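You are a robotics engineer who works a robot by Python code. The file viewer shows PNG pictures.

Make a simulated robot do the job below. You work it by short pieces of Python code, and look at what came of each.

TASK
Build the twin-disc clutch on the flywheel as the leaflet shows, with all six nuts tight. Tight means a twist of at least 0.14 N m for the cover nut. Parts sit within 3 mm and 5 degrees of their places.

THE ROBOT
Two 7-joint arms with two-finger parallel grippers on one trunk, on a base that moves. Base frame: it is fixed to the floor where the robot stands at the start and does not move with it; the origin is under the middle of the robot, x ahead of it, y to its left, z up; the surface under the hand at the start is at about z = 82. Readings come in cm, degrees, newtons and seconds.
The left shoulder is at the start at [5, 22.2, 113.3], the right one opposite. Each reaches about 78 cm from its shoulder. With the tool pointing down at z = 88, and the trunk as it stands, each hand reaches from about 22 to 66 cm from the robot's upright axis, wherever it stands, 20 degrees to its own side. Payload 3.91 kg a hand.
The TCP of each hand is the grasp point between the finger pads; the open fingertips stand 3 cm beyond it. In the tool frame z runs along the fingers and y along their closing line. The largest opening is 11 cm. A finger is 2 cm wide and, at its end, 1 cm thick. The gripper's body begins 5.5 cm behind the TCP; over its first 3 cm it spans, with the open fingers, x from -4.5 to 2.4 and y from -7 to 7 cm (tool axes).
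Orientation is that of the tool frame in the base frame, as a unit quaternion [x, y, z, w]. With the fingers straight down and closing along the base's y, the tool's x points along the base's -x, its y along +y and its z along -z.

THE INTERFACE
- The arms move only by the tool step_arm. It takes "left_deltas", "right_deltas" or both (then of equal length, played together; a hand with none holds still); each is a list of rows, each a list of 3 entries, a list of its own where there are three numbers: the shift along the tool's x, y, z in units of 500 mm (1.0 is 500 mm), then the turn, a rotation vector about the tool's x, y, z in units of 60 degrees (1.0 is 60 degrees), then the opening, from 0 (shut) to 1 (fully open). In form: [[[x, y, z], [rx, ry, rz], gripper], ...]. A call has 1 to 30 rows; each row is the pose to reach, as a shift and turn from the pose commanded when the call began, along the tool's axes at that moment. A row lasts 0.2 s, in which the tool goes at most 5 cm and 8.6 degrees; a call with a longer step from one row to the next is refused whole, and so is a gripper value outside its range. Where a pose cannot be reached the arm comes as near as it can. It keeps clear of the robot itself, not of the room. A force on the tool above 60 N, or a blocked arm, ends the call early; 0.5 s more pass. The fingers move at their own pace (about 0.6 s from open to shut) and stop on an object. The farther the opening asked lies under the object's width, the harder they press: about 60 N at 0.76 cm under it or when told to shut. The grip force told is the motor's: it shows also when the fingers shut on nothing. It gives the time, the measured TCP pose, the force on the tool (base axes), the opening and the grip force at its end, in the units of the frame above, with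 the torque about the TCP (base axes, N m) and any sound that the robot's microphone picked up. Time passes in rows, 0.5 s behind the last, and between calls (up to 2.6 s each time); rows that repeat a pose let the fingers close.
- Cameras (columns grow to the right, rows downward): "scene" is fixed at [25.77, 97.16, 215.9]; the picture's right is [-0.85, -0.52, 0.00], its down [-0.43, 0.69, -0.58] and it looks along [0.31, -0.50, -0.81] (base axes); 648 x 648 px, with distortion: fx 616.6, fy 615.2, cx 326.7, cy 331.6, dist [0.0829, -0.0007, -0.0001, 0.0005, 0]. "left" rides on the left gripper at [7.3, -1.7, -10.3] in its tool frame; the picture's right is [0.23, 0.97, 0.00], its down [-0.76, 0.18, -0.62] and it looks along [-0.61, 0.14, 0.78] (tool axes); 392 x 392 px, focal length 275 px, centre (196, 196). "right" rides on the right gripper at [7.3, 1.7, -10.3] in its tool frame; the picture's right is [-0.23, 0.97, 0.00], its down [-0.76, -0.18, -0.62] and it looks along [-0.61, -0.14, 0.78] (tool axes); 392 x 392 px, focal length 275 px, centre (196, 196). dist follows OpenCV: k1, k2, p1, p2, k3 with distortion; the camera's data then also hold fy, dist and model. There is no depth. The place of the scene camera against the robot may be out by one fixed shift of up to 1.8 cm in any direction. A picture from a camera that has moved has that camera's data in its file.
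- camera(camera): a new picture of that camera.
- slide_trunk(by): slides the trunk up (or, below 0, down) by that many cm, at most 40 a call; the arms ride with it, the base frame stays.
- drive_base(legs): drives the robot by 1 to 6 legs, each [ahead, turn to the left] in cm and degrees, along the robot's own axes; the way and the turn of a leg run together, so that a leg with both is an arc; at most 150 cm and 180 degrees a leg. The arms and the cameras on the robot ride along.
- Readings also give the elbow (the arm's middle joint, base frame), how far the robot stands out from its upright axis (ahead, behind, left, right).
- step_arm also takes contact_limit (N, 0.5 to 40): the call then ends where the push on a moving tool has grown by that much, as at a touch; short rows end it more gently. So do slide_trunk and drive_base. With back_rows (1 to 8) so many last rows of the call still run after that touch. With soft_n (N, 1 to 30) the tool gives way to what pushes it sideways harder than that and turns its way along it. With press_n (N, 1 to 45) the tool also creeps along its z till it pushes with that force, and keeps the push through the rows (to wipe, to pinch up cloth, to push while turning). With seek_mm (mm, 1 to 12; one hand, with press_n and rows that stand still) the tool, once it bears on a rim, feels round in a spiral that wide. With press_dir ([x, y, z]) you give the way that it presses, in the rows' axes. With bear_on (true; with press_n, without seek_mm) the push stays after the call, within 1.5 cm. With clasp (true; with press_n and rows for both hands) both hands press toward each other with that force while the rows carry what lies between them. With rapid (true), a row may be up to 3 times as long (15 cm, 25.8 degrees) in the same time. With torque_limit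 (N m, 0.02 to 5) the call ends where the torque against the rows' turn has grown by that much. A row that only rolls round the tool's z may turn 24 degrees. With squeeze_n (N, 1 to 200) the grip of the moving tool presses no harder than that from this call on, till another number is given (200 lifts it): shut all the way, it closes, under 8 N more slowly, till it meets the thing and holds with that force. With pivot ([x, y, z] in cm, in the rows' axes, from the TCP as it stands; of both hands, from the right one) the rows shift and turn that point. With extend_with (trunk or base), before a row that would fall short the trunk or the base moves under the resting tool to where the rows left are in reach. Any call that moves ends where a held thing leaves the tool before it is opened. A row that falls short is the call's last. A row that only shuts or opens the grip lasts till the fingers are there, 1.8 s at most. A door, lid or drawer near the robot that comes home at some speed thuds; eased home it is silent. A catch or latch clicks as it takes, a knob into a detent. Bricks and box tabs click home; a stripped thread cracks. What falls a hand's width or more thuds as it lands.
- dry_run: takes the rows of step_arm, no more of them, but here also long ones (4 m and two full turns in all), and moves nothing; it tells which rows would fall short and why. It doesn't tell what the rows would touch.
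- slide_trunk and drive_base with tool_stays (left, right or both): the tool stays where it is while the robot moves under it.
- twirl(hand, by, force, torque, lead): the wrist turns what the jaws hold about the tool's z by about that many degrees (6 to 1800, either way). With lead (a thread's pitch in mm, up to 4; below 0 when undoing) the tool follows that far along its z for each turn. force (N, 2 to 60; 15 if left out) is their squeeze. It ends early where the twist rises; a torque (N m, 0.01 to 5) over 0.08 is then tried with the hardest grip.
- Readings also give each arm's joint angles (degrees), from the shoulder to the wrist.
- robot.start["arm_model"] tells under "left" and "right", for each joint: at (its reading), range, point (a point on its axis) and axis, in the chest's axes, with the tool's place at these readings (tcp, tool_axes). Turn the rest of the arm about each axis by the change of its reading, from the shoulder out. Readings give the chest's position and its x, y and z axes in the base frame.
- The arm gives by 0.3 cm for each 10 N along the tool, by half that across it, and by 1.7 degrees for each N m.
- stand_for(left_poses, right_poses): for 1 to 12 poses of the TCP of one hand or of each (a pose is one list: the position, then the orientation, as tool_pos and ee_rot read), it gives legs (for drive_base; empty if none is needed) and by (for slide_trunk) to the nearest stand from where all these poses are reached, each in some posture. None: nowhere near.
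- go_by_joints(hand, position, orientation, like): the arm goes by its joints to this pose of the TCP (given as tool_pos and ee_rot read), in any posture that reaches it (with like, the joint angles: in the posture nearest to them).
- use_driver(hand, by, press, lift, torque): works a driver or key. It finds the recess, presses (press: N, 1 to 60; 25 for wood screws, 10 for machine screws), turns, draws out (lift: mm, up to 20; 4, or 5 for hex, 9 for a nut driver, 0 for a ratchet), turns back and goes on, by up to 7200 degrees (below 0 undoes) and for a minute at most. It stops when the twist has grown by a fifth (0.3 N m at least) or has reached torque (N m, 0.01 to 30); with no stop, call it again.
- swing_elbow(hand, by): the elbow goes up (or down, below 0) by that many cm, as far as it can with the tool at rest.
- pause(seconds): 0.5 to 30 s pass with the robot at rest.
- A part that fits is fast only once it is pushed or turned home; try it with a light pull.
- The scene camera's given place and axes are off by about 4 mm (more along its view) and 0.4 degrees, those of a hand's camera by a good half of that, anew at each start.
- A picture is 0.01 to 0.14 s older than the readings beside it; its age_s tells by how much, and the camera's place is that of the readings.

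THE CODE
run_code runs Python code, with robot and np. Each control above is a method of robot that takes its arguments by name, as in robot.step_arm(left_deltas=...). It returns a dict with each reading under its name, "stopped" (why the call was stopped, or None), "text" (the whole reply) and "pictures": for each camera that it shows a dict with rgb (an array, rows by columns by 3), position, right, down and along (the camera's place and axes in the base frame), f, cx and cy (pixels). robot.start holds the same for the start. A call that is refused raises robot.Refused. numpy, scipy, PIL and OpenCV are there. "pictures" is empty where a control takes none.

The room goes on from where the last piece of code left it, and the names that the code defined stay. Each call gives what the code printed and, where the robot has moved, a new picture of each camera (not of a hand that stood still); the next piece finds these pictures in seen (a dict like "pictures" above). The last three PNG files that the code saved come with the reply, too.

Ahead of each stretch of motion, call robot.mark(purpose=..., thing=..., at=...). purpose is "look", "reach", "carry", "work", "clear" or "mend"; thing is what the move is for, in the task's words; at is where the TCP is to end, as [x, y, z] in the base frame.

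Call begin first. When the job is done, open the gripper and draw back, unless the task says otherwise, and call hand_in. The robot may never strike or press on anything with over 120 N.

Request:
begin()

```text
The code runs in /workdir/runs/start0.
t: 0.0
left_tool_pos: [25.08, 23.15, 121.27]
left_ee_rot: [0.0, 1.0, 0.0, 0.0]
left_wrist_force: [-0.1, -0.1, 0.0]
left_torque: [0.01, -0.02, 0.01]
left_width: 11.0
left_gripper_force: 0.0
left_joint angles: [2.4, 131.4, 41.8, 118.0, -32.5, 99.1, -131.4]
left_elbow: [5.65, 43.39, 134.24]
right_tool_pos: [47.49, -10.41, 111.44]
right_ee_rot: [0.001, 1.0, 0.001, 0.0]
right_wrist_force: [1.0, -0.2, -0.2]
right_torque: [-0.03, 0.03, 0.02]
right_width: 11.0
right_gripper_force: 0.1
right_joint angles: [109.2, 25.0, -85.9, 80.5, -74.4, 104.6, -121.7]
right_elbow: [31.2, -32.76, 122.68]
trunk travel left (down, up): [-37.5, 10.7]
robot x, y, heading: [0.07, 0.09, 0.0]
stands out: [52.2, 29.3, 51.0, 39.4]
chest position: [-0.07, -0.0, 113.26]
chest axes: [[1.0, 0.0, 0.0], [0.0, 1.0, 0.0], [0.0, 0.0, 1.0]]
at 0 s; pictures: scene, right, left
```

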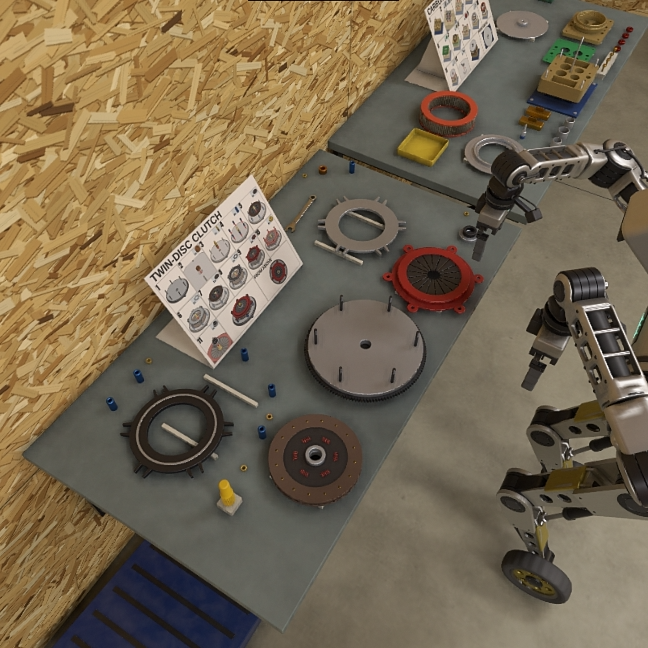

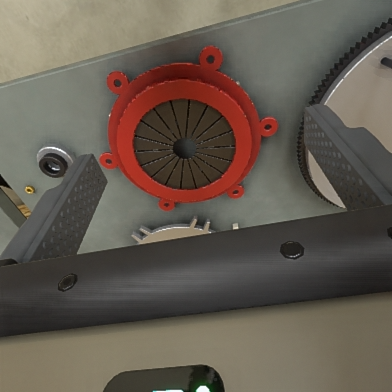

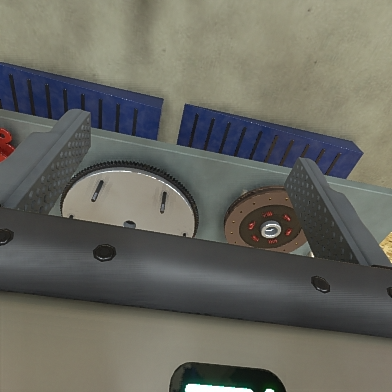

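```python
from PIL import Image
import cv2, json
s=robot.start
print(s.keys())
for k,v in s['pictures'].items():
    print(k,{a:(b if a!='rgb' else b.shape) for a,b in v.items()})
print(s['arm_model'])
sc=s['pictures']['scene']['rgb']
def crop(img,x0,y0,x1,y1,k,name):
    im=Image.fromarray(img[y0:y1,x0:x1]).resize(((x1-x0)*k,(y1-y0)*k),Image.LANCZOS); im.save(name); return im
crop(sc,135,165,315,375,5,'leaf.png')
crop(sc,90,330,380,530,4,'a.png')
crop(sc,280,140,520,330,4,'b.png')
```

```text
dict_keys(['stopped', 'text', 't', 'left_tool_pos', 'left_ee_rot', 'left_wrist_force', 'left_torque', 'left_width', 'left_gripper_force', 'left_joint angles', 'left_elbow', 'right_tool_pos', 'right_ee_rot', 'right_wrist_force', 'right_torque', 'right_width', 'right_gripper_force', 'right_joint angles', 'right_elbow', 'trunk travel left (down, up)', 'robot x, y, heading', 'stands out', 'chest position', 'chest axes', 'pictures', 'arm_model'])
scene {'position': array([ 25.77,  97.16, 215.9 ]), 'right': array([-0.8514, -0.5244,  0.    ]), 'down': array([-0.4264,  0.6923, -0.5821]), 'along': array([ 0.3053, -0.4956, -0.8131]), 'f': 616.6, 'cx': 326.7, 'cy': 331.6, 'fy': 615.2, 'dist': array([ 0.0829, -0.0007, -0.0001,  0.0005,  0.    ]), 'model': 'radial', 'age_s': 0.073, 'rgb': (648, 648, 3)}
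right {'position': array([ 40.2 ,  -8.71, 121.48]), 'right': array([0.228 , 0.9736, 0.0014]), 'down': array([ 0.7601, -0.1789,  0.6246]), 'along': array([ 0.6085, -0.1413, -0.7809]), 'f': 275.4, 'cx': 196.0, 'cy': 196.0, 'age_s': 0.103, 'rgb': (392, 392, 3)}
left {'position': array([ 17.77,  21.61, 131.52]), 'right': array([-0.2271,  0.9739, -0.0013]), 'down': array([0.7609, 0.1783, 0.6238]), 'along': array([ 0.6078,  0.1407, -0.7815]), 'f': 275.4, 'cx': 196.0, 'cy': 196.0, 'age_s': 0.096, 'rgb': (392, 392, 3)}
{'left': {'at': [2.44, 131.43, 41.77, 117.98, -32.49, 99.12, -131.38], 'range': [[-66.0, 170.0], [-23.0, 147.0], [-147.0, 147.0], [2.0, 144.0], [-164.0, 164.0], [-115.0, 115.0], [-172.0, 172.0]], 'point': [[5.0, 15.78, 0.0], [5.0, 22.22, 0.0], [4.75, 28.92, 5.9], [5.61, 43.66, 20.74], [12.25, 37.74, 23.86], [25.03, 23.22, 26.97], [25.03, 23.22, 21.47]], 'axis': [[0.0, -1.0, 0.0], [0.9991, 0.0, 0.0426], [0.0282, -0.7498, -0.6611], [0.6894, 0.4935, -0.5303], [-0.6525, 0.741, -0.1586], [0.7505, 0.6609, 0.0], [-0.0001, 0.0001, 1.0]], 'slides': [False, False, False, False, False, False, False], 'tcp': [25.03, 23.22, 7.97], 'tool_axes': [[-1.0, 0.0003, -0.0001], [0.0003, 1.0, -0.0001], [0.0001, -0.0001, -1.0]]}, 'right': {'at': [109.24, 24.98, -85.9, 80.54, -74.38, 104.55, -121.74], 'range': [[-66.0, 170.0], [-23.0, 147.0], [-147.0, 147.0], [2.0, 144.0], [-164.0, 164.0], [-115.0, 115.0], [-172.0, 172.0]], 'point': [[5.0, -15.78, 0.0], [5.0, -22.22, 0.0], [12.64, -25.99, 2.67], [31.22, -32.99, 9.3], [37.48, -26.54, 12.15], [47.46, -10.43, 17.1], [47.47, -10.42, 11.6]], 'axis': [[0.0, -1.0, 0.0], [0.3296, 0.0, -0.9441], [0.8558, -0.4224, 0.2987], [-0.3572, -0.0648, 0.9318], [0.5097, 0.8224, 0.2526], [-0.8499, 0.5269, -0.0002], [0.0009, 0.0011, -1.0]], 'slides': [False, False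, False, False, False, False, False], 'tcp': [47.48, -10.41, -1.9], 'tool_axes': [[-1.0, 0.001, -0.0009], [0.001, 1.0, 0.0011], [0.0009, 0.0011, -1.0]]}}
at 0 s; pictures: leaf.png, a.png, b.png
```

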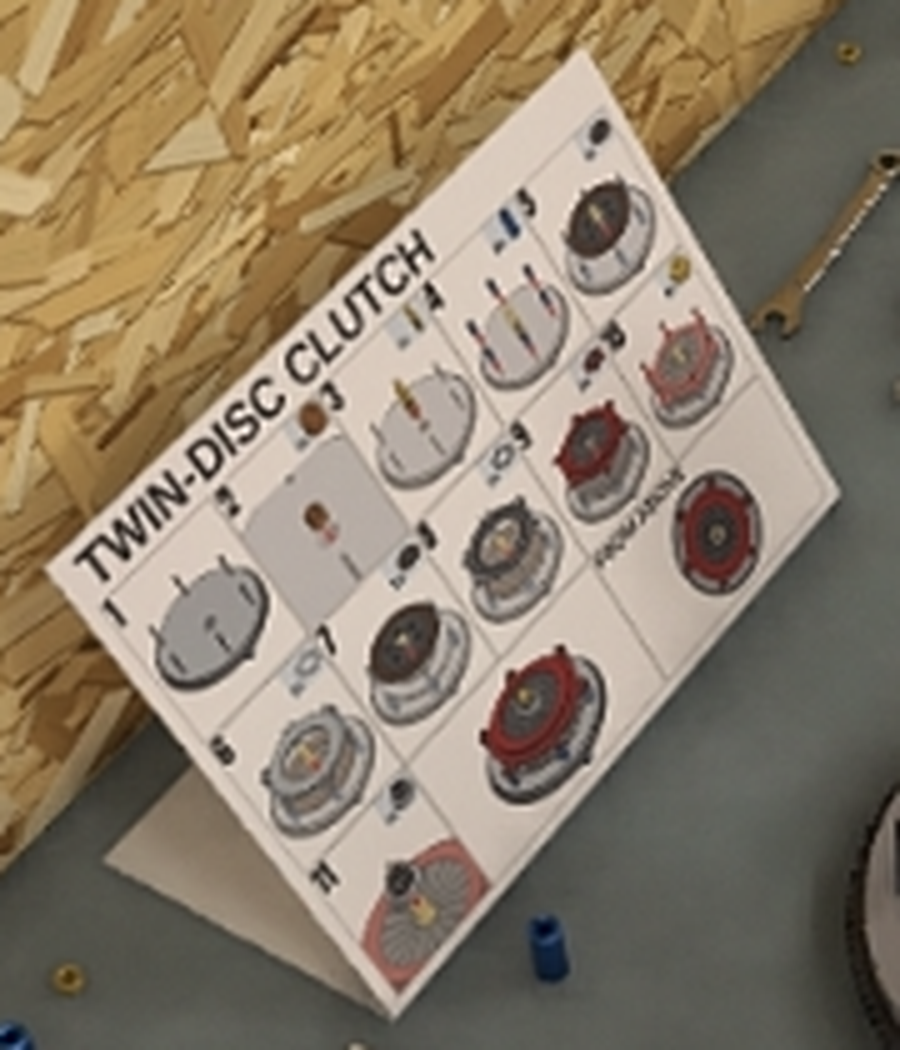

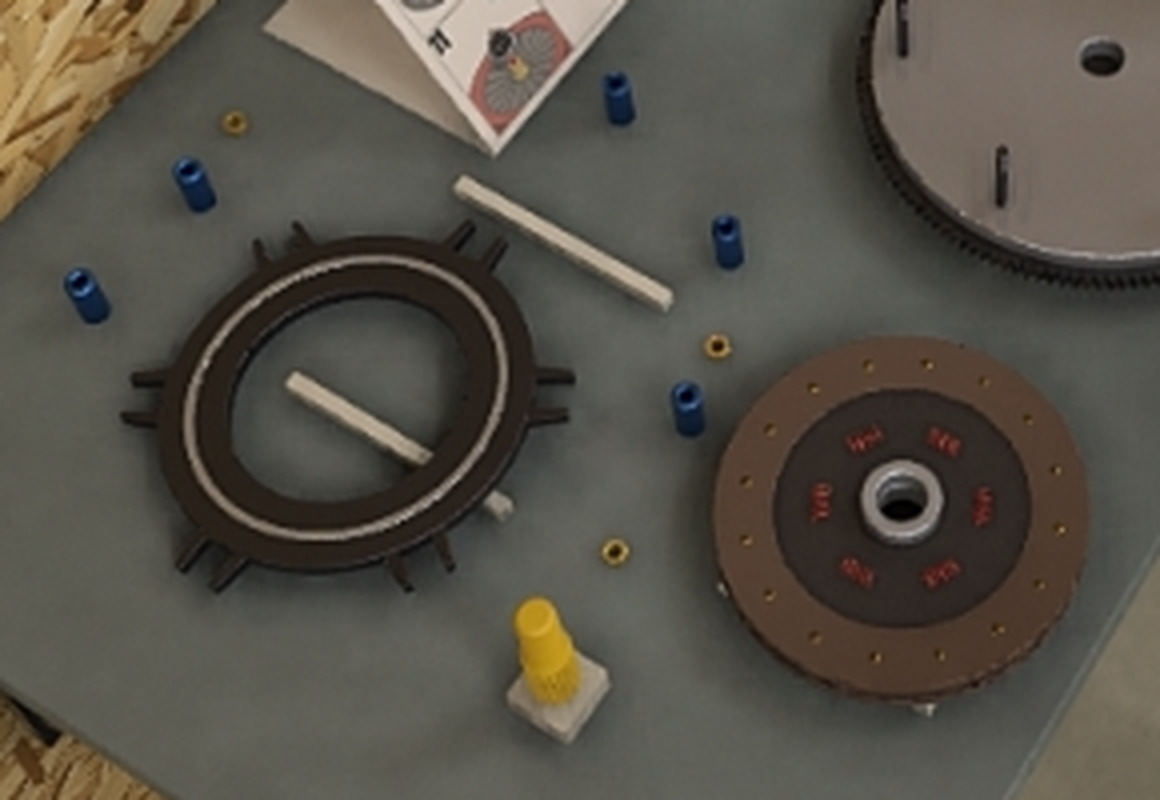

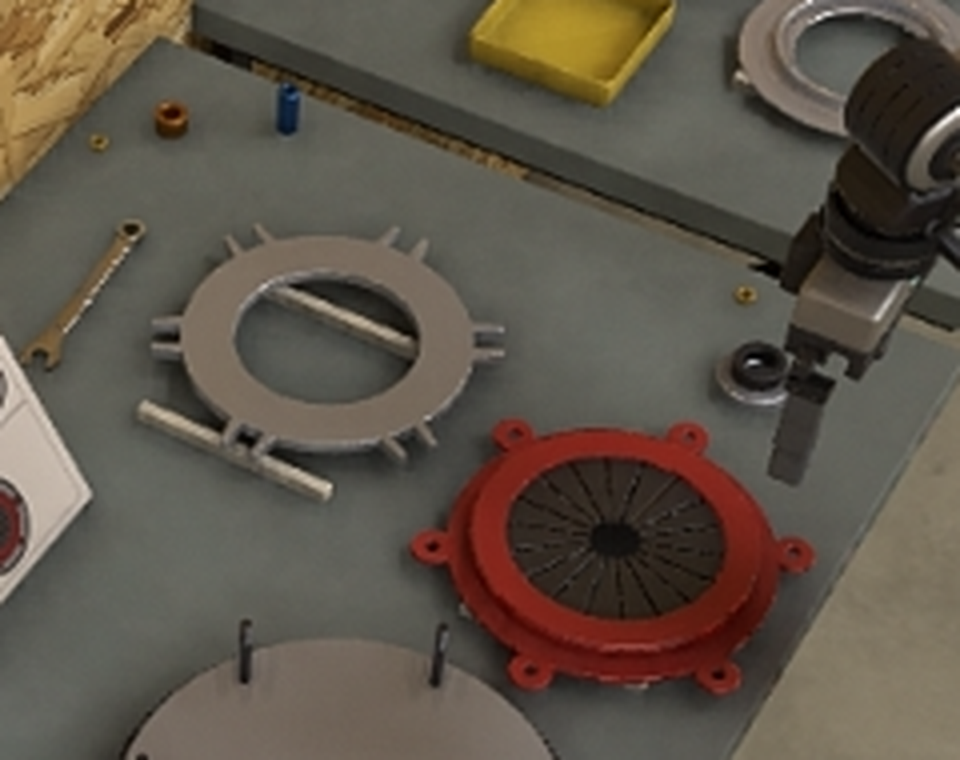

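```python
from scipy.spatial.transform import Rotation as Rot
def ray(p,u,v):
    if 'dist' in p and p['dist'] is not None:
        K=np.array([[p['f'],0,p['cx']],[0,p.get('fy',p['f']),p['cy']],[0,0,1]])
        x,y=cv2.undistortPoints(np.array([[[u,v]]],float),K,np.array(p['dist'],float))[0,0]
    else:
        x=(u-p['cx'])/p['f'];y=(v-p['cy'])/p['f']
    d=np.array(p['along'])+x*np.array(p['right'])+y*np.array(p['down'])
    return d/np.linalg.norm(d)
def onz(p,u,v,z):
    d=ray(p,u,v);o=np.array(p['position']);return o+d*(z-o[2])/d[2]
def proj(p,P):
    P=np.atleast_2d(np.array(P,float))-np.array(p['position'])
    x=P@np.array(p['right']);y=P@np.array(p['down']);z=P@np.array(p['along'])
    x=x/z;y=y/z
    if 'dist' in p and p['dist'] is not None:
        k1,k2,p1,p2,k3=p['dist'];r2=x*x+y*y;g=1+k1*r2+k2*r2*r2+k3*r2**3
        x,y=x*g+2*p1*x*y+p2*(r2+2*x*x),y*g+p1*(r2+2*y*y)+2*p2*x*y
    return np.stack([p['f']*x+p['cx'],p.get('fy',p['f'])*y+p['cy']],-1)
def ortho(p,x0,x1,y0,y1,z,ppc,name=None,grid=5):
    # top view: up=+x, left=+y
    xs=np.arange(x1,x0,-1/ppc);ys=np.arange(y1,y0,-1/ppc)
    X,Y=np.meshgrid(xs,ys,indexing='ij')
    uv=proj(p,np.stack([X.ravel(),Y.ravel(),np.full(X.size,z)],-1)).reshape(X.shape+(2,)).astype(np.float32)
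    im=cv2.remap(p['rgb'],uv[...,0],uv[...,1],cv2.INTER_CUBIC).copy()
    if grid:
        for gx in np.arange(np.ceil(x0/grid)*grid,x1,grid):
            r=int(round((x1-gx)*ppc)); cv2.line(im,(0,r),(12,r),(255,255,0),1); cv2.putText(im,'%g'%gx,(14,r+4),0,0.4,(255,255,0),1)
        for gy in np.arange(np.ceil(y0/grid)*grid,y1,grid):
            c=int(round((y1-gy)*ppc)); cv2.line(im,(c,0),(c,12),(255,255,0),1); cv2.putText(im,'%g'%gy,(c-8,24),0,0.4,(255,255,0),1)
    if name: Image.fromarray(im).save(name)
    return im
S0=s['pictures']['scene']
ortho(S0,25,115,-55,75,82,10,'top.png')
src=np.float32([[135+48/5,165+570/5],[135+583/5,165+50/5],[135+842/5,165+495/5],[135+395/5,165+1020/5]])-0.5
dst=np.float32([[0,0],[1400,0],[1400,1000],[0,1000]])
H=cv2.getPerspectiveTransform(src,dst)
Image.fromarray(cv2.warpPerspective(sc,H,(1400,1000),flags=cv2.INTER_LANCZOS4)).save('leaf.png')
```

```text
at 0 s; pictures: top.png, leaf.png
```

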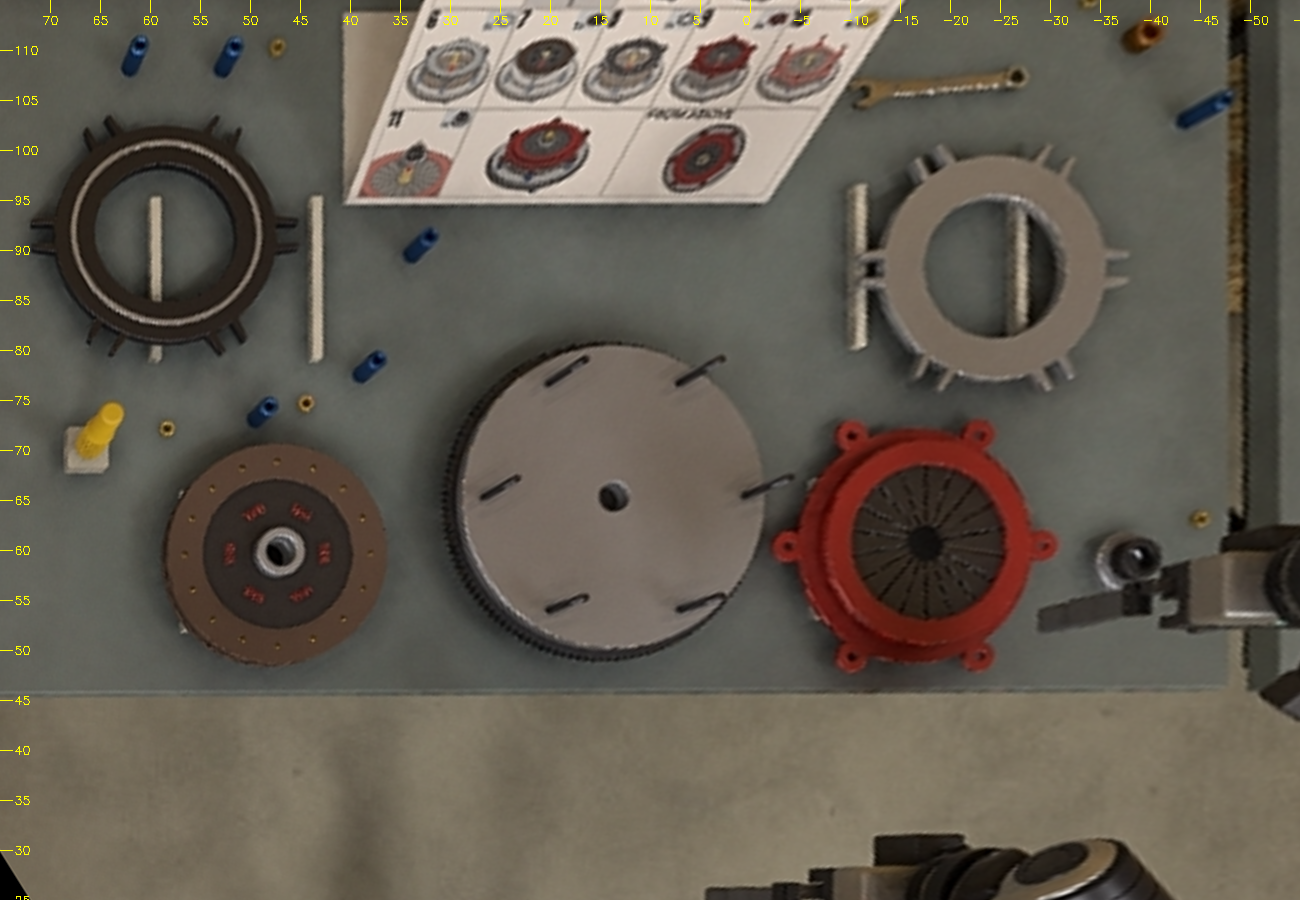

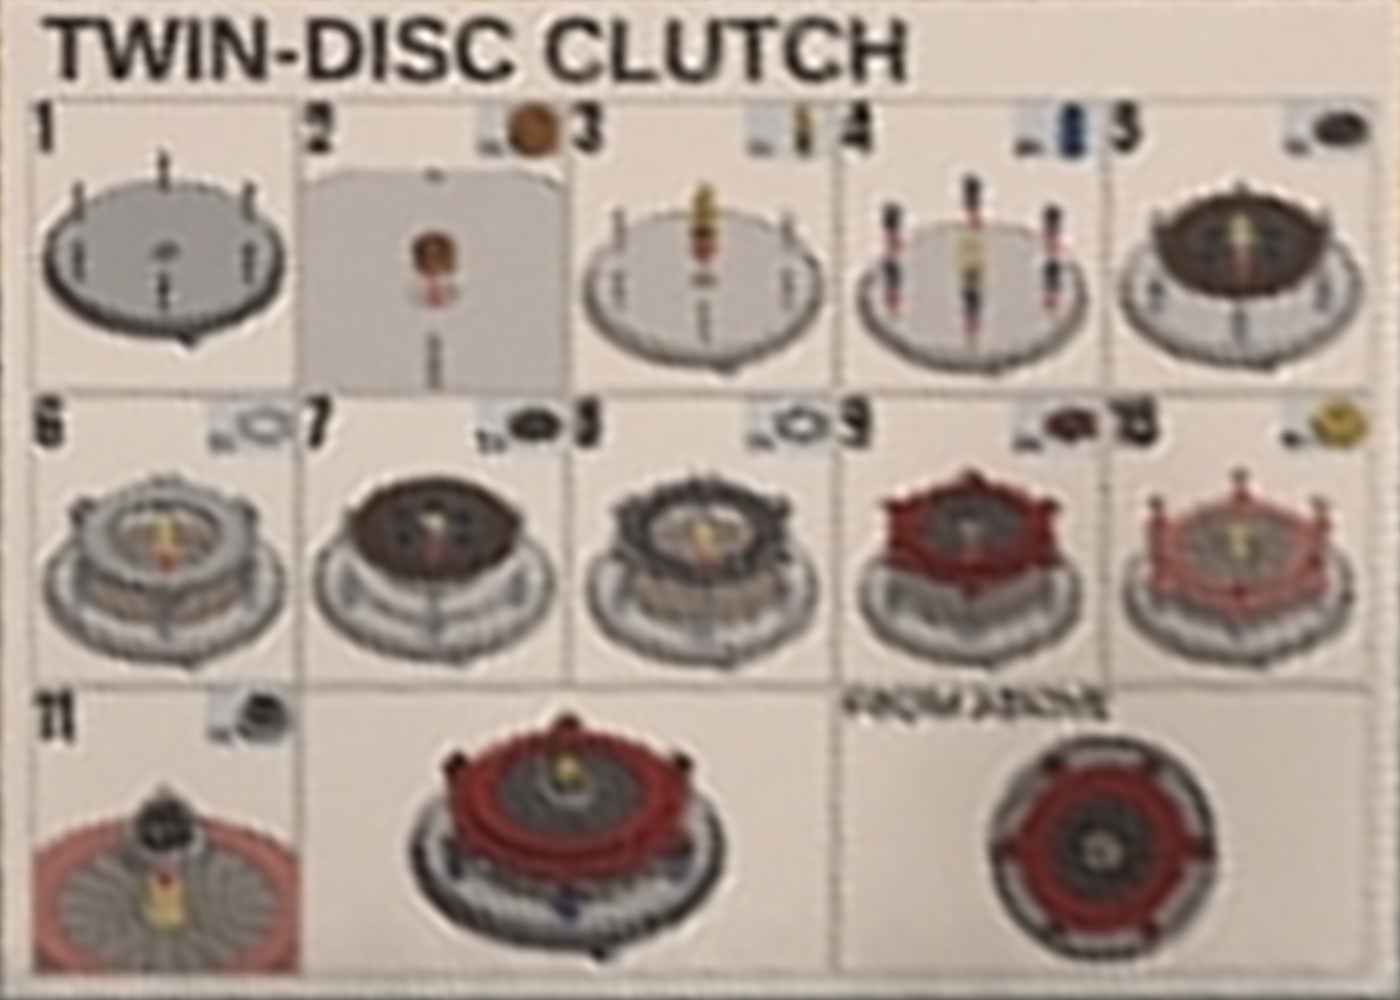

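```python
crop(sc,440,130,648,620,2,'a.png')
L0=s['pictures']['left'];R0=s['pictures']['right']
crop(L0['rgb'],0,0,392,280,3,'b.png')
crop(R0['rgb'],0,0,392,280,3,'c.png')
for n,(u,v,z) in dict(wheel=(535,577,10),knee=(505,490,45),knee2=(535,425,45)).items():
    print(n,[onz(S0,u,v,zz).round(1) for zz in (0,10,20,30,40,50,60)])
for u,v in [(0,62),(163,97),(185,105),(362,150)]:
    print([onz(L0,u,v,z).round(1) for z in (0,8,14)])
for u,v in [(143,540),(258,620)]:
    print([onz(S0,u,v,z).round(1) for z in (0,8,14)])
for u,v in [(24,455),(283,630),(320,151),(520,228)]:
    print(onz(S0,u,v,82).round(1))
def tri(obs):
    A=np.zeros((3,3));b=np.zeros(3)
    for p,u,v in obs:
        d=ray(p,u,v);M=np.eye(3)-np.outer(d,d);A+=M;b+=M@np.array(p['position'])
    P=np.linalg.solve(A,b)
    return P,[np.linalg.norm(np.cross(P-np.array(p['position']),ray(p,u,v))).round(2) for p,u,v in obs]
print('cover',tri([(S0,433.5,274.5),(R0,185,148)]))
print('nut',tri([(S0,466,213.5),(R0,29,190)]))
print('disc',tri([(S0,315.3,455),(L0,270,230)]))
print('fly',tri([(S0,365.5,344.5),(L0,130,224)]))
```

```text
wheel [array([-3.8, 14.4,  0. ]), array([-2.4, 18.3, 10. ]), array([-1.1, 22.1, 20. ]), array([ 0.3, 25.9, 30. ]), array([ 1.7, 29.8, 40. ]), array([ 3. , 33.6, 50. ]), array([ 4.4, 37.4, 60. ])]
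knee [array([15.4, -8.2, -0. ]), array([15.9, -3.4, 10. ]), array([16.3,  1.5, 20. ]), array([16.8,  6.4, 30. ]), array([17.3, 11.3, 40. ]), array([17.8, 16.2, 50. ]), array([18.3, 21. , 60. ])]
knee2 [array([ 15.5, -38.7,   0. ]), array([ 15.9, -32.4,  10. ]), array([ 16.4, -26.1,  20. ]), array([ 16.9, -19.9,  30. ]), array([ 17.4, -13.6,  40. ]), array([17.8, -7.3, 50. ]), array([18.3, -1. , 60. ])]
[array([ 66.2, -55.9,   0. ]), array([ 63.3, -51.2,   8. ]), array([ 61. , -47.7,  14. ])]
[array([65. , 16.4,  0. ]), array([62.2, 16.7,  8. ]), array([60. , 16.9, 14. ])]
[array([66.4, 27.3,  0. ]), array([63.5, 27. ,  8. ]), array([61.3, 26.7, 14. ])]
[array([ 68.8, 125.2,   0. ]), array([ 65.7, 118.9,   8. ]), array([ 63.4, 114.1,  14. ])]
[array([114.3,  73.4,   0. ]), array([111. ,  74.3,   8. ]), array([108.5,  74.9,  14. ])]
[array([66.2, 73.3,  0. ]), array([64.7, 74.2,  8. ]), array([63.5, 74.9, 14. ])]
[116.8  81.6  82. ]
[45.6 81.3 82. ]
[117.1 -46.8  82. ]
[ 46.8 -47.5  82. ]
cover (array([ 59.70595344, -14.94723785,  84.78222624]), [np.float64(0.23), np.float64(0.23)])
nut (array([ 63.28801453, -45.75681765,  81.10682617]), [np.float64(0.08), np.float64(0.08)])
disc (array([58.64195895, 48.73964767, 86.48941901]), [np.float64(0.06), np.float64(0.06)])
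fly (array([63.64645103, 16.95244831, 87.04926607]), [np.float64(0.05), np.float64(0.05)])
at 0 s; pictures: a.png, b.png, c.png
```

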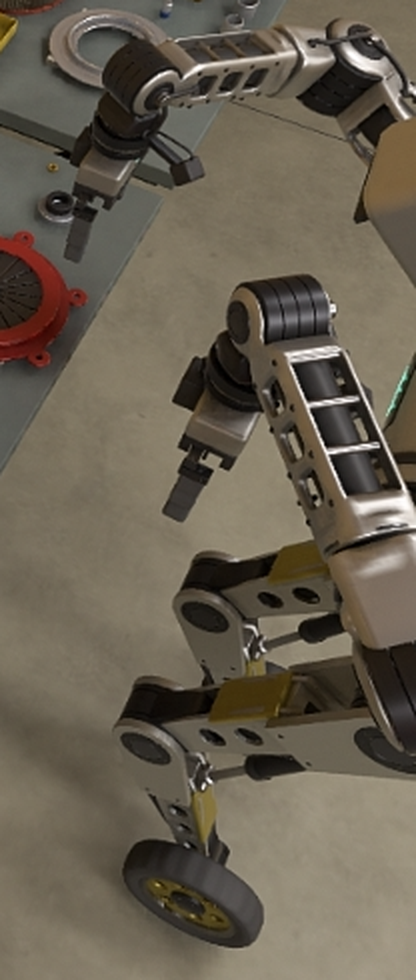

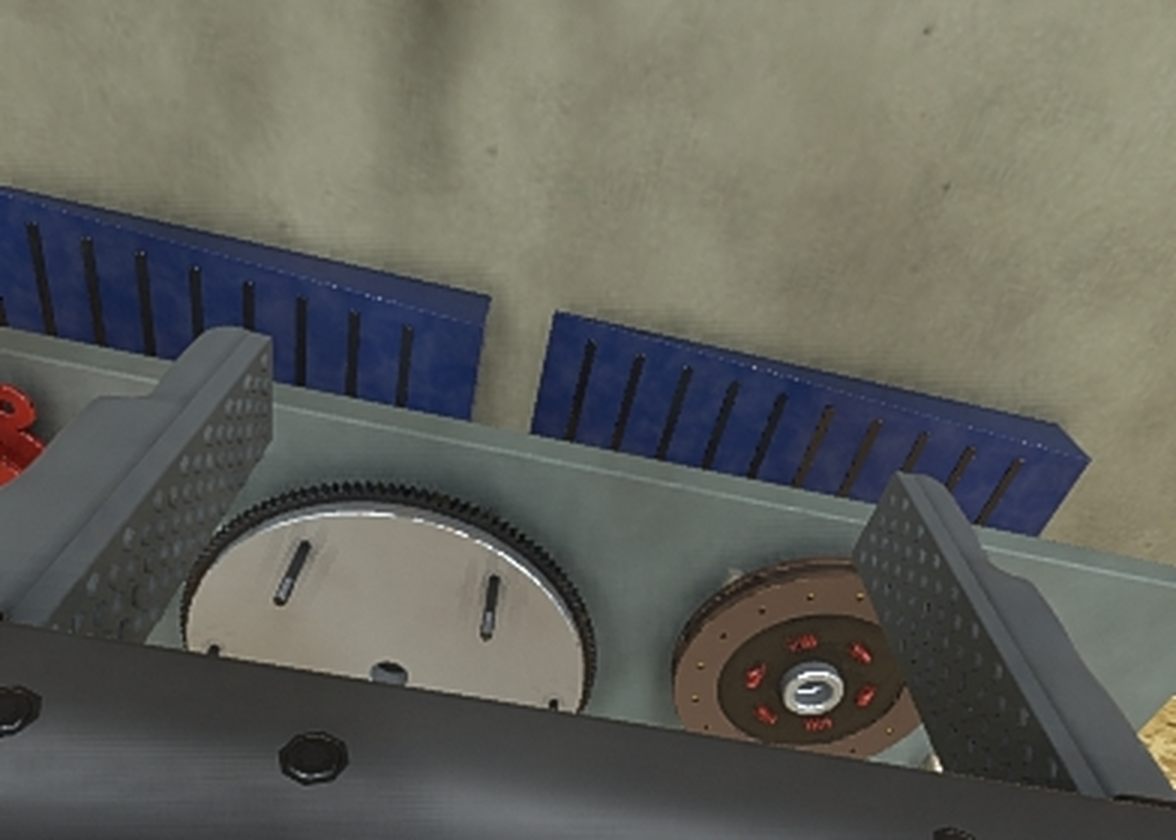

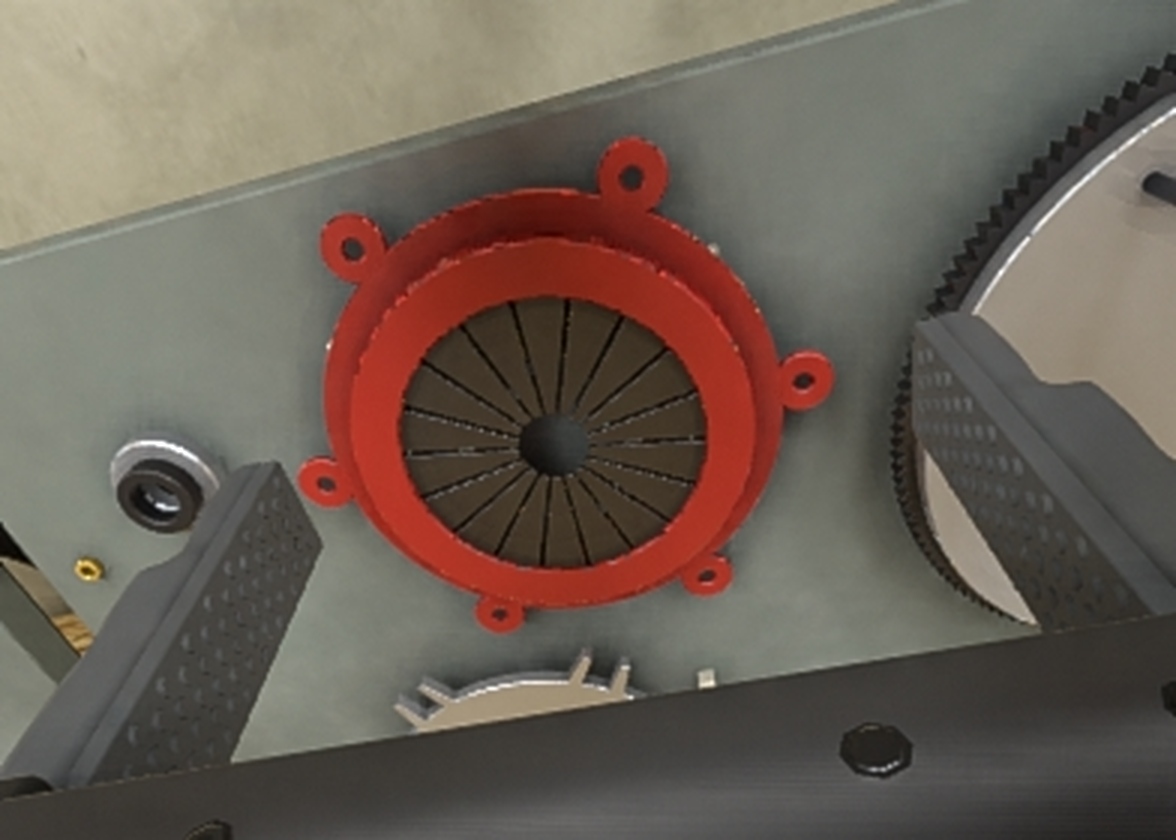

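```python
from scipy.optimize import least_squares
AM=s['arm_model']
def fk(hand,q,allpts=False):
    m=AM[hand];R=np.eye(3);t=np.zeros(3);pts=[]
    for i in range(7):
        a=np.array(m['axis'][i]);a=a/np.linalg.norm(a);p=np.array(m['point'][i])
        pts.append(R@p+t)
        Ri=Rot.from_rotvec(a*np.radians(q[i]-m['at'][i])).as_matrix()
        t=R@(p-Ri@p)+t;R=R@Ri
    P=R@np.array(m['tcp'])+t;Rt=R@np.array(m['tool_axes']).T
    return (P,Rt,np.array(pts)) if allpts else (P,Rt)
for q4 in (2,5,10,20,30,40,144):
    q=list(AM['right']['at']);q[3]=q4;P,R,pts=fk('right',q,True);print(q4,np.linalg.norm(pts[5]-pts[1]).round(2))
P,R,pts=fk('right',[0,0,0,0,0,0,0],True);print(P.round(1),R.round(2),pts.round(1))
P,R,pts=fk('left',[0,0,0,0,0,0,0],True);print(P.round(1),R.round(2),pts.round(1))
print(robot.stand_for(right_poses=[[110.5,-38.5,85.5,0,1,0,0]]))
print(robot.stand_for(right_poses=[[110.5,-38.5,85.5,0,1,0,0],[63.6,17,92,0,1,0,0]]))
```

```text
2 58.63
5 58.69
10 58.69
20 58.37
30 57.6
40 56.4
144 21.91
[  5.  -22.2 -77.6] [[-1. -0.  0.]
 [-0.  1. -0.]
 [-0. -0. -1.]] [[  5.  -15.8   0. ]
 [  5.  -22.2   0. ]
 [  5.  -22.2  -8.9]
 [  7.  -22.2 -29.8]
 [  5.  -22.2 -39. ]
 [  5.  -22.2 -58.6]
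 [  5.  -22.2 -64.1]]
[  5.   22.2 -77.6] [[-1. -0. -0.]
 [-0.  1. -0.]
 [ 0. -0. -1.]] [[  5.   15.8   0. ]
 [  5.   22.2   0. ]
 [  5.   22.2  -8.9]
 [  7.   22.2 -29.8]
 [  5.   22.2 -39. ]
 [  5.   22.2 -58.6]
 [  5.   22.2 -64.1]]
{'stopped': None, 'text': 'legs: None\nby: None', 'legs': None, 'by': None, 'pictures': {}}
{'stopped': None, 'text': 'legs: None\nby: None', 'legs': None, 'by': None, 'pictures': {}}
at 0 s; pictures: scene
```

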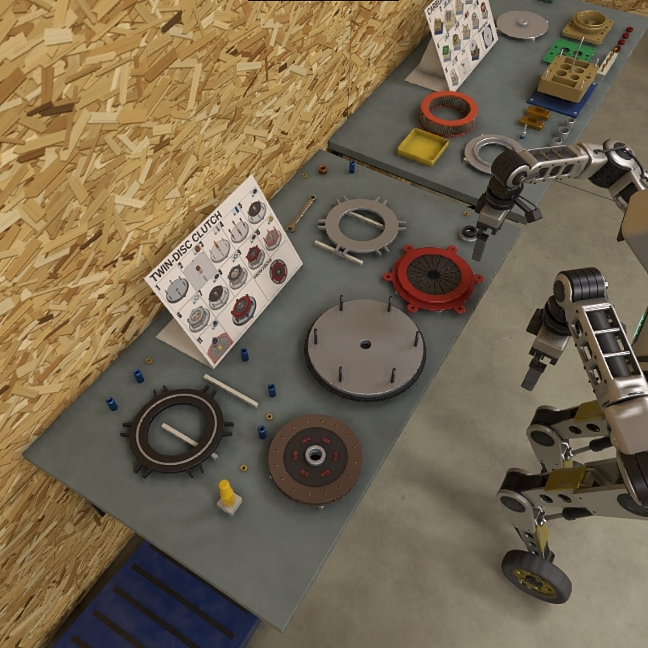

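```python
def Rtool(yaw=0,lean=0):
    # yaw: heading of the tool's -x (deg); lean: fingers tip toward that heading
    return (Rot.from_euler('z',yaw,degrees=True)*Rot.from_euler('y',-lean,degrees=True)*Rot.from_quat([0,1,0,0]))
print(Rtool(0,30).as_matrix().round(2))
def pose(P,R): return [float(x) for x in P]+[float(x) for x in R.as_quat()]
import time
for x in (80,90,95,100,105):
    t0=time.time();r=robot.stand_for(right_poses=[pose([x,-38.5,85.5],Rtool(0,0))]);print(x,r['legs'],r['by'],round(time.time()-t0,1))
for lean in (15,30,45,55):
    tip=np.array([110.5,-38.5,82.6]);R=Rtool(0,lean);P=tip-2.5*R.as_matrix()[:,2]
    r=robot.stand_for(right_poses=[pose(P,R)]);print('lean',lean,r['legs'],r['by'])
```

```text
[[-0.87  0.    0.5 ]
 [ 0.    1.    0.  ]
 [-0.5   0.   -0.87]]
80 [[0.0, -14.0], [30.92, 0.0], [0.0, 14.0]] 0.0 0.5
90 [[0.0, -26.6], [33.54, 0.0], [0.0, 56.6]] -20.0 0.6
95 [[0.0, -36.9], [37.5, 0.0], [0.0, 66.9]] -20.0 0.6
100 [[0.0, -51.3], [48.02, 0.0], [0.0, 141.3]] -20.0 0.5
105 [[0.0, -51.3], [48.02, 0.0], [0.0, 141.3]] -20.0 0.4
lean 15 [[0.0, -51.3], [48.02, 0.0], [0.0, 141.3]] -20.0
lean 30 [[0.0, -51.3], [48.02, 0.0], [0.0, 141.3]] -20.0
lean 45 [[0.0, -36.9], [37.5, 0.0], [0.0, 66.9]] -20.0
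lean 55 [[0.0, -36.9], [37.5, 0.0], [0.0, 66.9]] -20.0
at 0 s; pictures: scene
```

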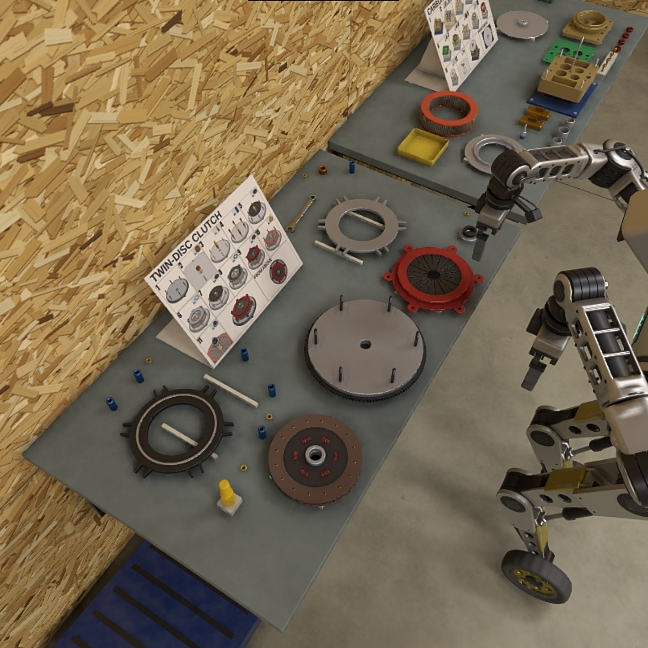

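```python
from scipy.spatial.transform import Slerp
from scipy.interpolate import PchipInterpolator, CubicSpline
ST=dict(s)
def upd(r):
    for k,v in r.items():
        if k not in('pictures','text'): ST[k]=v
    return r
def cur(h): return np.array(ST[h+'_tool_pos'],float),Rot.from_quat(ST[h+'_ee_rot'])
def camtool(p,h):
    P,R=cur(h);Ri=R.inv()
    return Ri.apply(np.array(p['position'])-P),Ri.apply(np.array([p['right'],p['down'],p['along']]))
for h,p in (('left',L0),('right',R0)):
    print(h,*[np.round(a,4) for a in camtool(p,h)])
def overlay(p,pts,k=3,name='o.png',box=None,col=(0,255,0),lines=None,ret=False):
    x0,y0,x1,y1=box or (0,0,p['rgb'].shape[1],p['rgb'].shape[0])
    im=cv2.resize(p['rgb'][y0:y1,x0:x1],None,fx=k,fy=k,interpolation=cv2.INTER_CUBIC)
    if pts is not None and len(pts):
        for u,v in proj(p,pts):
            if abs(u)<3000 and abs(v)<3000: cv2.circle(im,(int(round((u-x0+.5)*k-.5)),int(round((v-y0+.5)*k-.5))),1,col,-1)
    if name: Image.fromarray(im).save(name)
    if ret: return im
def fingerpts(h,w):
    P,R=cur(h);pts=[]
    for sy in(-1,1):
        for x in np.linspace(-1,1,11): pts.append([x,sy*w/2,3])
        for z in np.linspace(-2,3,21):
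            pts+= [[1,sy*w/2,z],[-1,sy*w/2,z]]
        for y in np.linspace(0,1,5): pts.append([1,sy*(w/2+y),3])
    return P+R.apply(pts)
overlay(R0,fingerpts('right',11),4,'a.png',(0,80,392,280))
overlay(L0,fingerpts('left',11),4,'b.png',(0,80,392,280))
print(onz(S0,625,228,125),onz(S0,625,228,120),onz(S0,637,335,90),onz(S0,637,335,80))
```

```text
left [  7.31  -1.54 -10.25] [[ 0.2271  0.9739  0.0013]
 [-0.7609  0.1783 -0.6238]
 [-0.6078  0.1407  0.7815]]
right [  7.2934   1.7055 -10.0366] [[-2.261e-01  9.741e-01  5.000e-04]
 [-7.605e-01 -1.761e-01 -6.250e-01]
 [-6.088e-01 -1.416e-01  7.806e-01]]
[ 22.2719924  -11.60467021 125.        ] [ 22.07958274 -17.58732533 120.        ] [  7.76544237 -18.57268264  90.        ] [  6.33537425 -27.76511176  80.        ]
at 0 s; pictures: a.png, b.png
```

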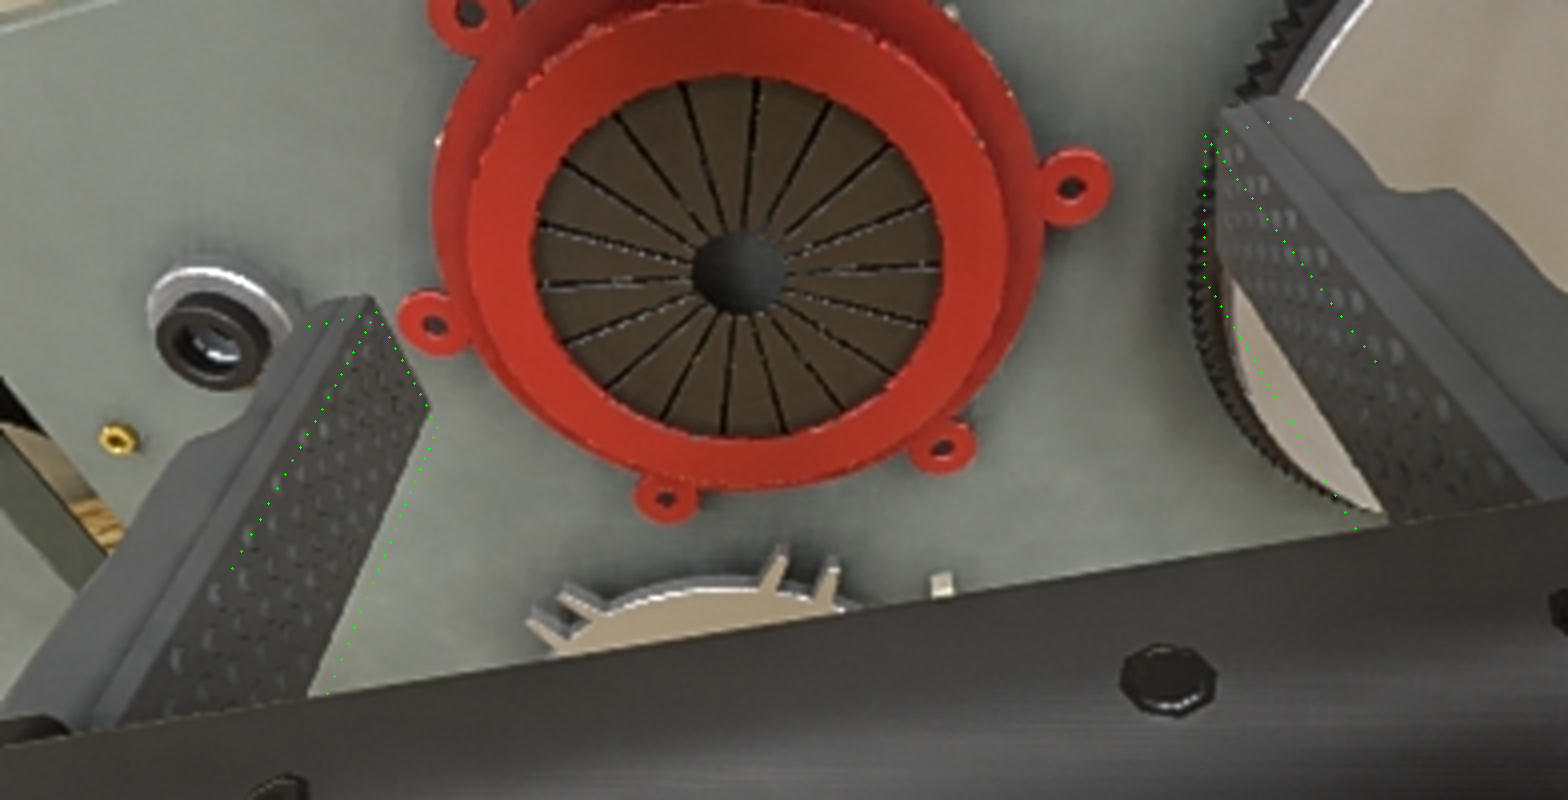

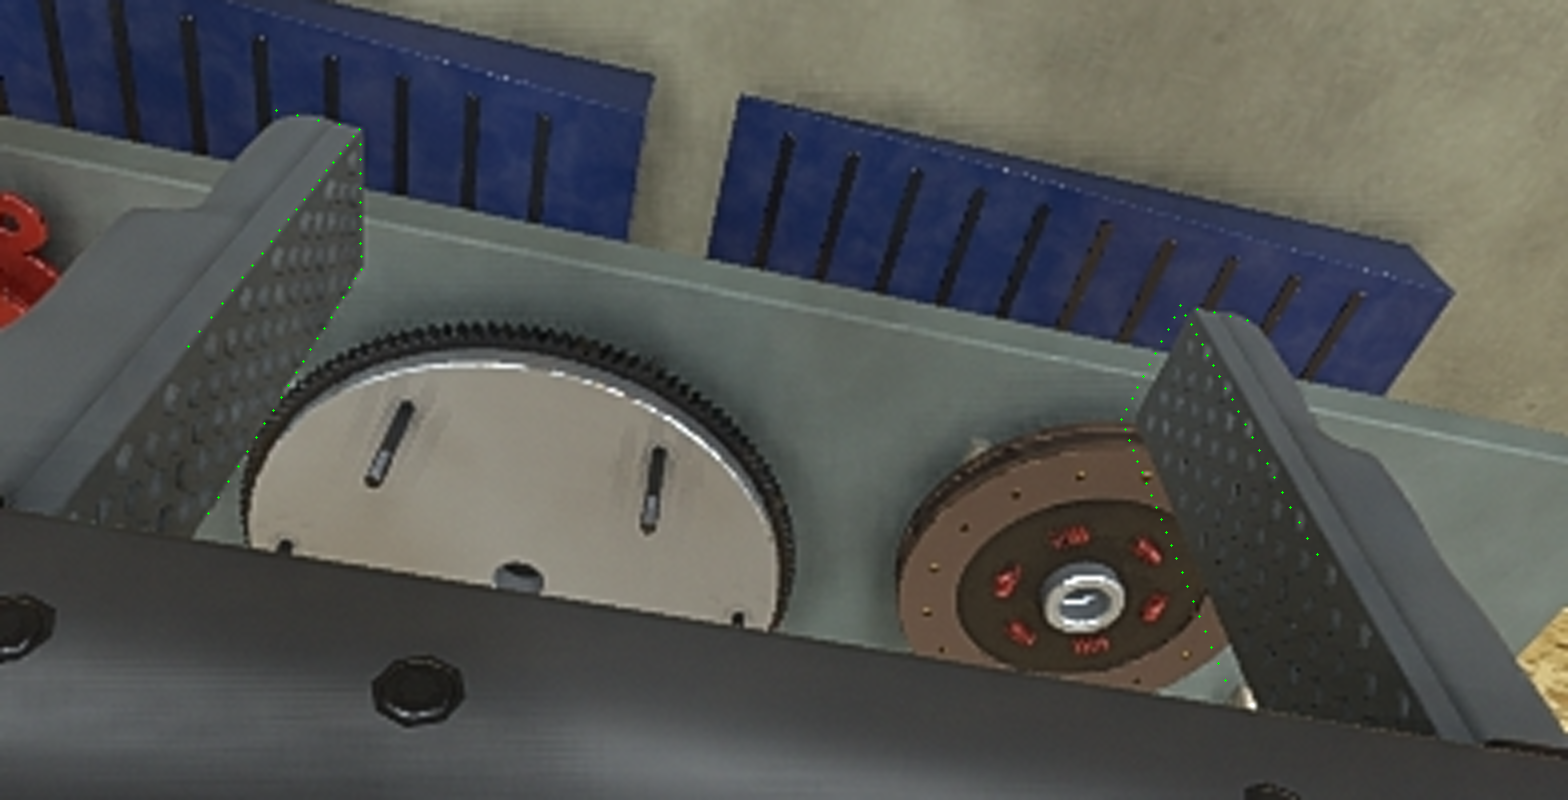

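```python
GR={'left':1.0,'right':1.0}
LOG=[]   # hand pictures with the tool pose
def show(r,hs=('left','right')):
    print('t',r.get('t'),'stopped:',r.get('stopped'),'| base',r.get('robot x, y, heading'),'chest z',r.get('chest position',[0,0,0])[2])
    for h in hs:
        print(' ',h,r.get(h+'_tool_pos'),r.get(h+'_ee_rot'),'F',r.get(h+'_wrist_force'),'T',r.get(h+'_torque'),'w',r.get(h+'_width'),'g',r.get(h+'_gripper_force'),'q',r.get(h+'_joint angles'),'elb',r.get(h+'_elbow'))
    known=('t','stopped','text','pictures','robot x, y, heading','chest position','chest axes','stands out','trunk travel left (down, up)')
    for k,v in r.items():
        if k not in known and not k.startswith('left_') and not k.startswith('right_'): print('  *',k,v)
def snap(h):
    r=robot.camera(camera=h);p=dict(r['pictures'][h])
    if h!='scene':
        P,R=cur(h);p['P']=P;p['R']=R;p['h']=h;p['w']=ST[h+'_width'];p['base']=list(ST['robot x, y, heading']);p['id']=len(LOG);LOG.append(p)
    return p
robot.mark(purpose='reach',thing='pilot bush',at=[110,-38.5,86])
r=upd(robot.drive_base(legs=[[0,-42],[34.9,0],[0,102]]))
print(r['text'])
pr=snap('right');pl=snap('left');ps=snap('scene')
for h,p in (('left',pl),('right',pr)): print(h,np.round(camtool(p,h)[0],3))
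crop(ps['rgb'],400,100,648,480,3,'a.png')
overlay(pr,None,3,'b.png',(0,0,392,280))
```

```text
t: 8.5
left_tool_pos: [19.08, 10.39, 121.3]
left_ee_rot: [-0.482, 0.876, -0.001, 0.0]
left_wrist_force: [-0.5, 0.2, -0.2]
left_torque: [-0.01, 0.0, 0.01]
left_width: 11.0
left_gripper_force: 0.0
left_joint angles: [2.4, 131.4, 41.8, 118.1, -32.5, 99.0, -131.3]
left_elbow: [-8.66, 4.88, 134.0]
right_tool_pos: [59.32, 11.45, 111.37]
right_ee_rot: [-0.481, 0.877, 0.001, -0.001]
right_wrist_force: [-0.2, 0.2, -0.1]
right_torque: [0.0, 0.03, 0.03]
right_width: 11.0
right_gripper_force: 0.1
right_joint angles: [109.2, 25.0, -85.8, 80.5, -74.4, 104.6, -121.8]
right_elbow: [69.85, -14.17, 122.52]
trunk travel left (down, up): [-37.5, 10.7]
robot x, y, heading: [25.11, -22.62, 57.6]
stands out: [52.2, 29.3, 51.0, 39.4]
chest position: [25.07, -23.19, 113.41]
chest axes: [[0.5357, 0.8444, 0.0], [-0.8444, 0.5357, 0.0002], [0.0002, -0.0001, 1.0]]
left [  7.53   -1.527 -10.26 ]
right [  7.386   1.705 -10.12 ]
at 8 s; pictures: scene, right, left, a.png, b.png
```

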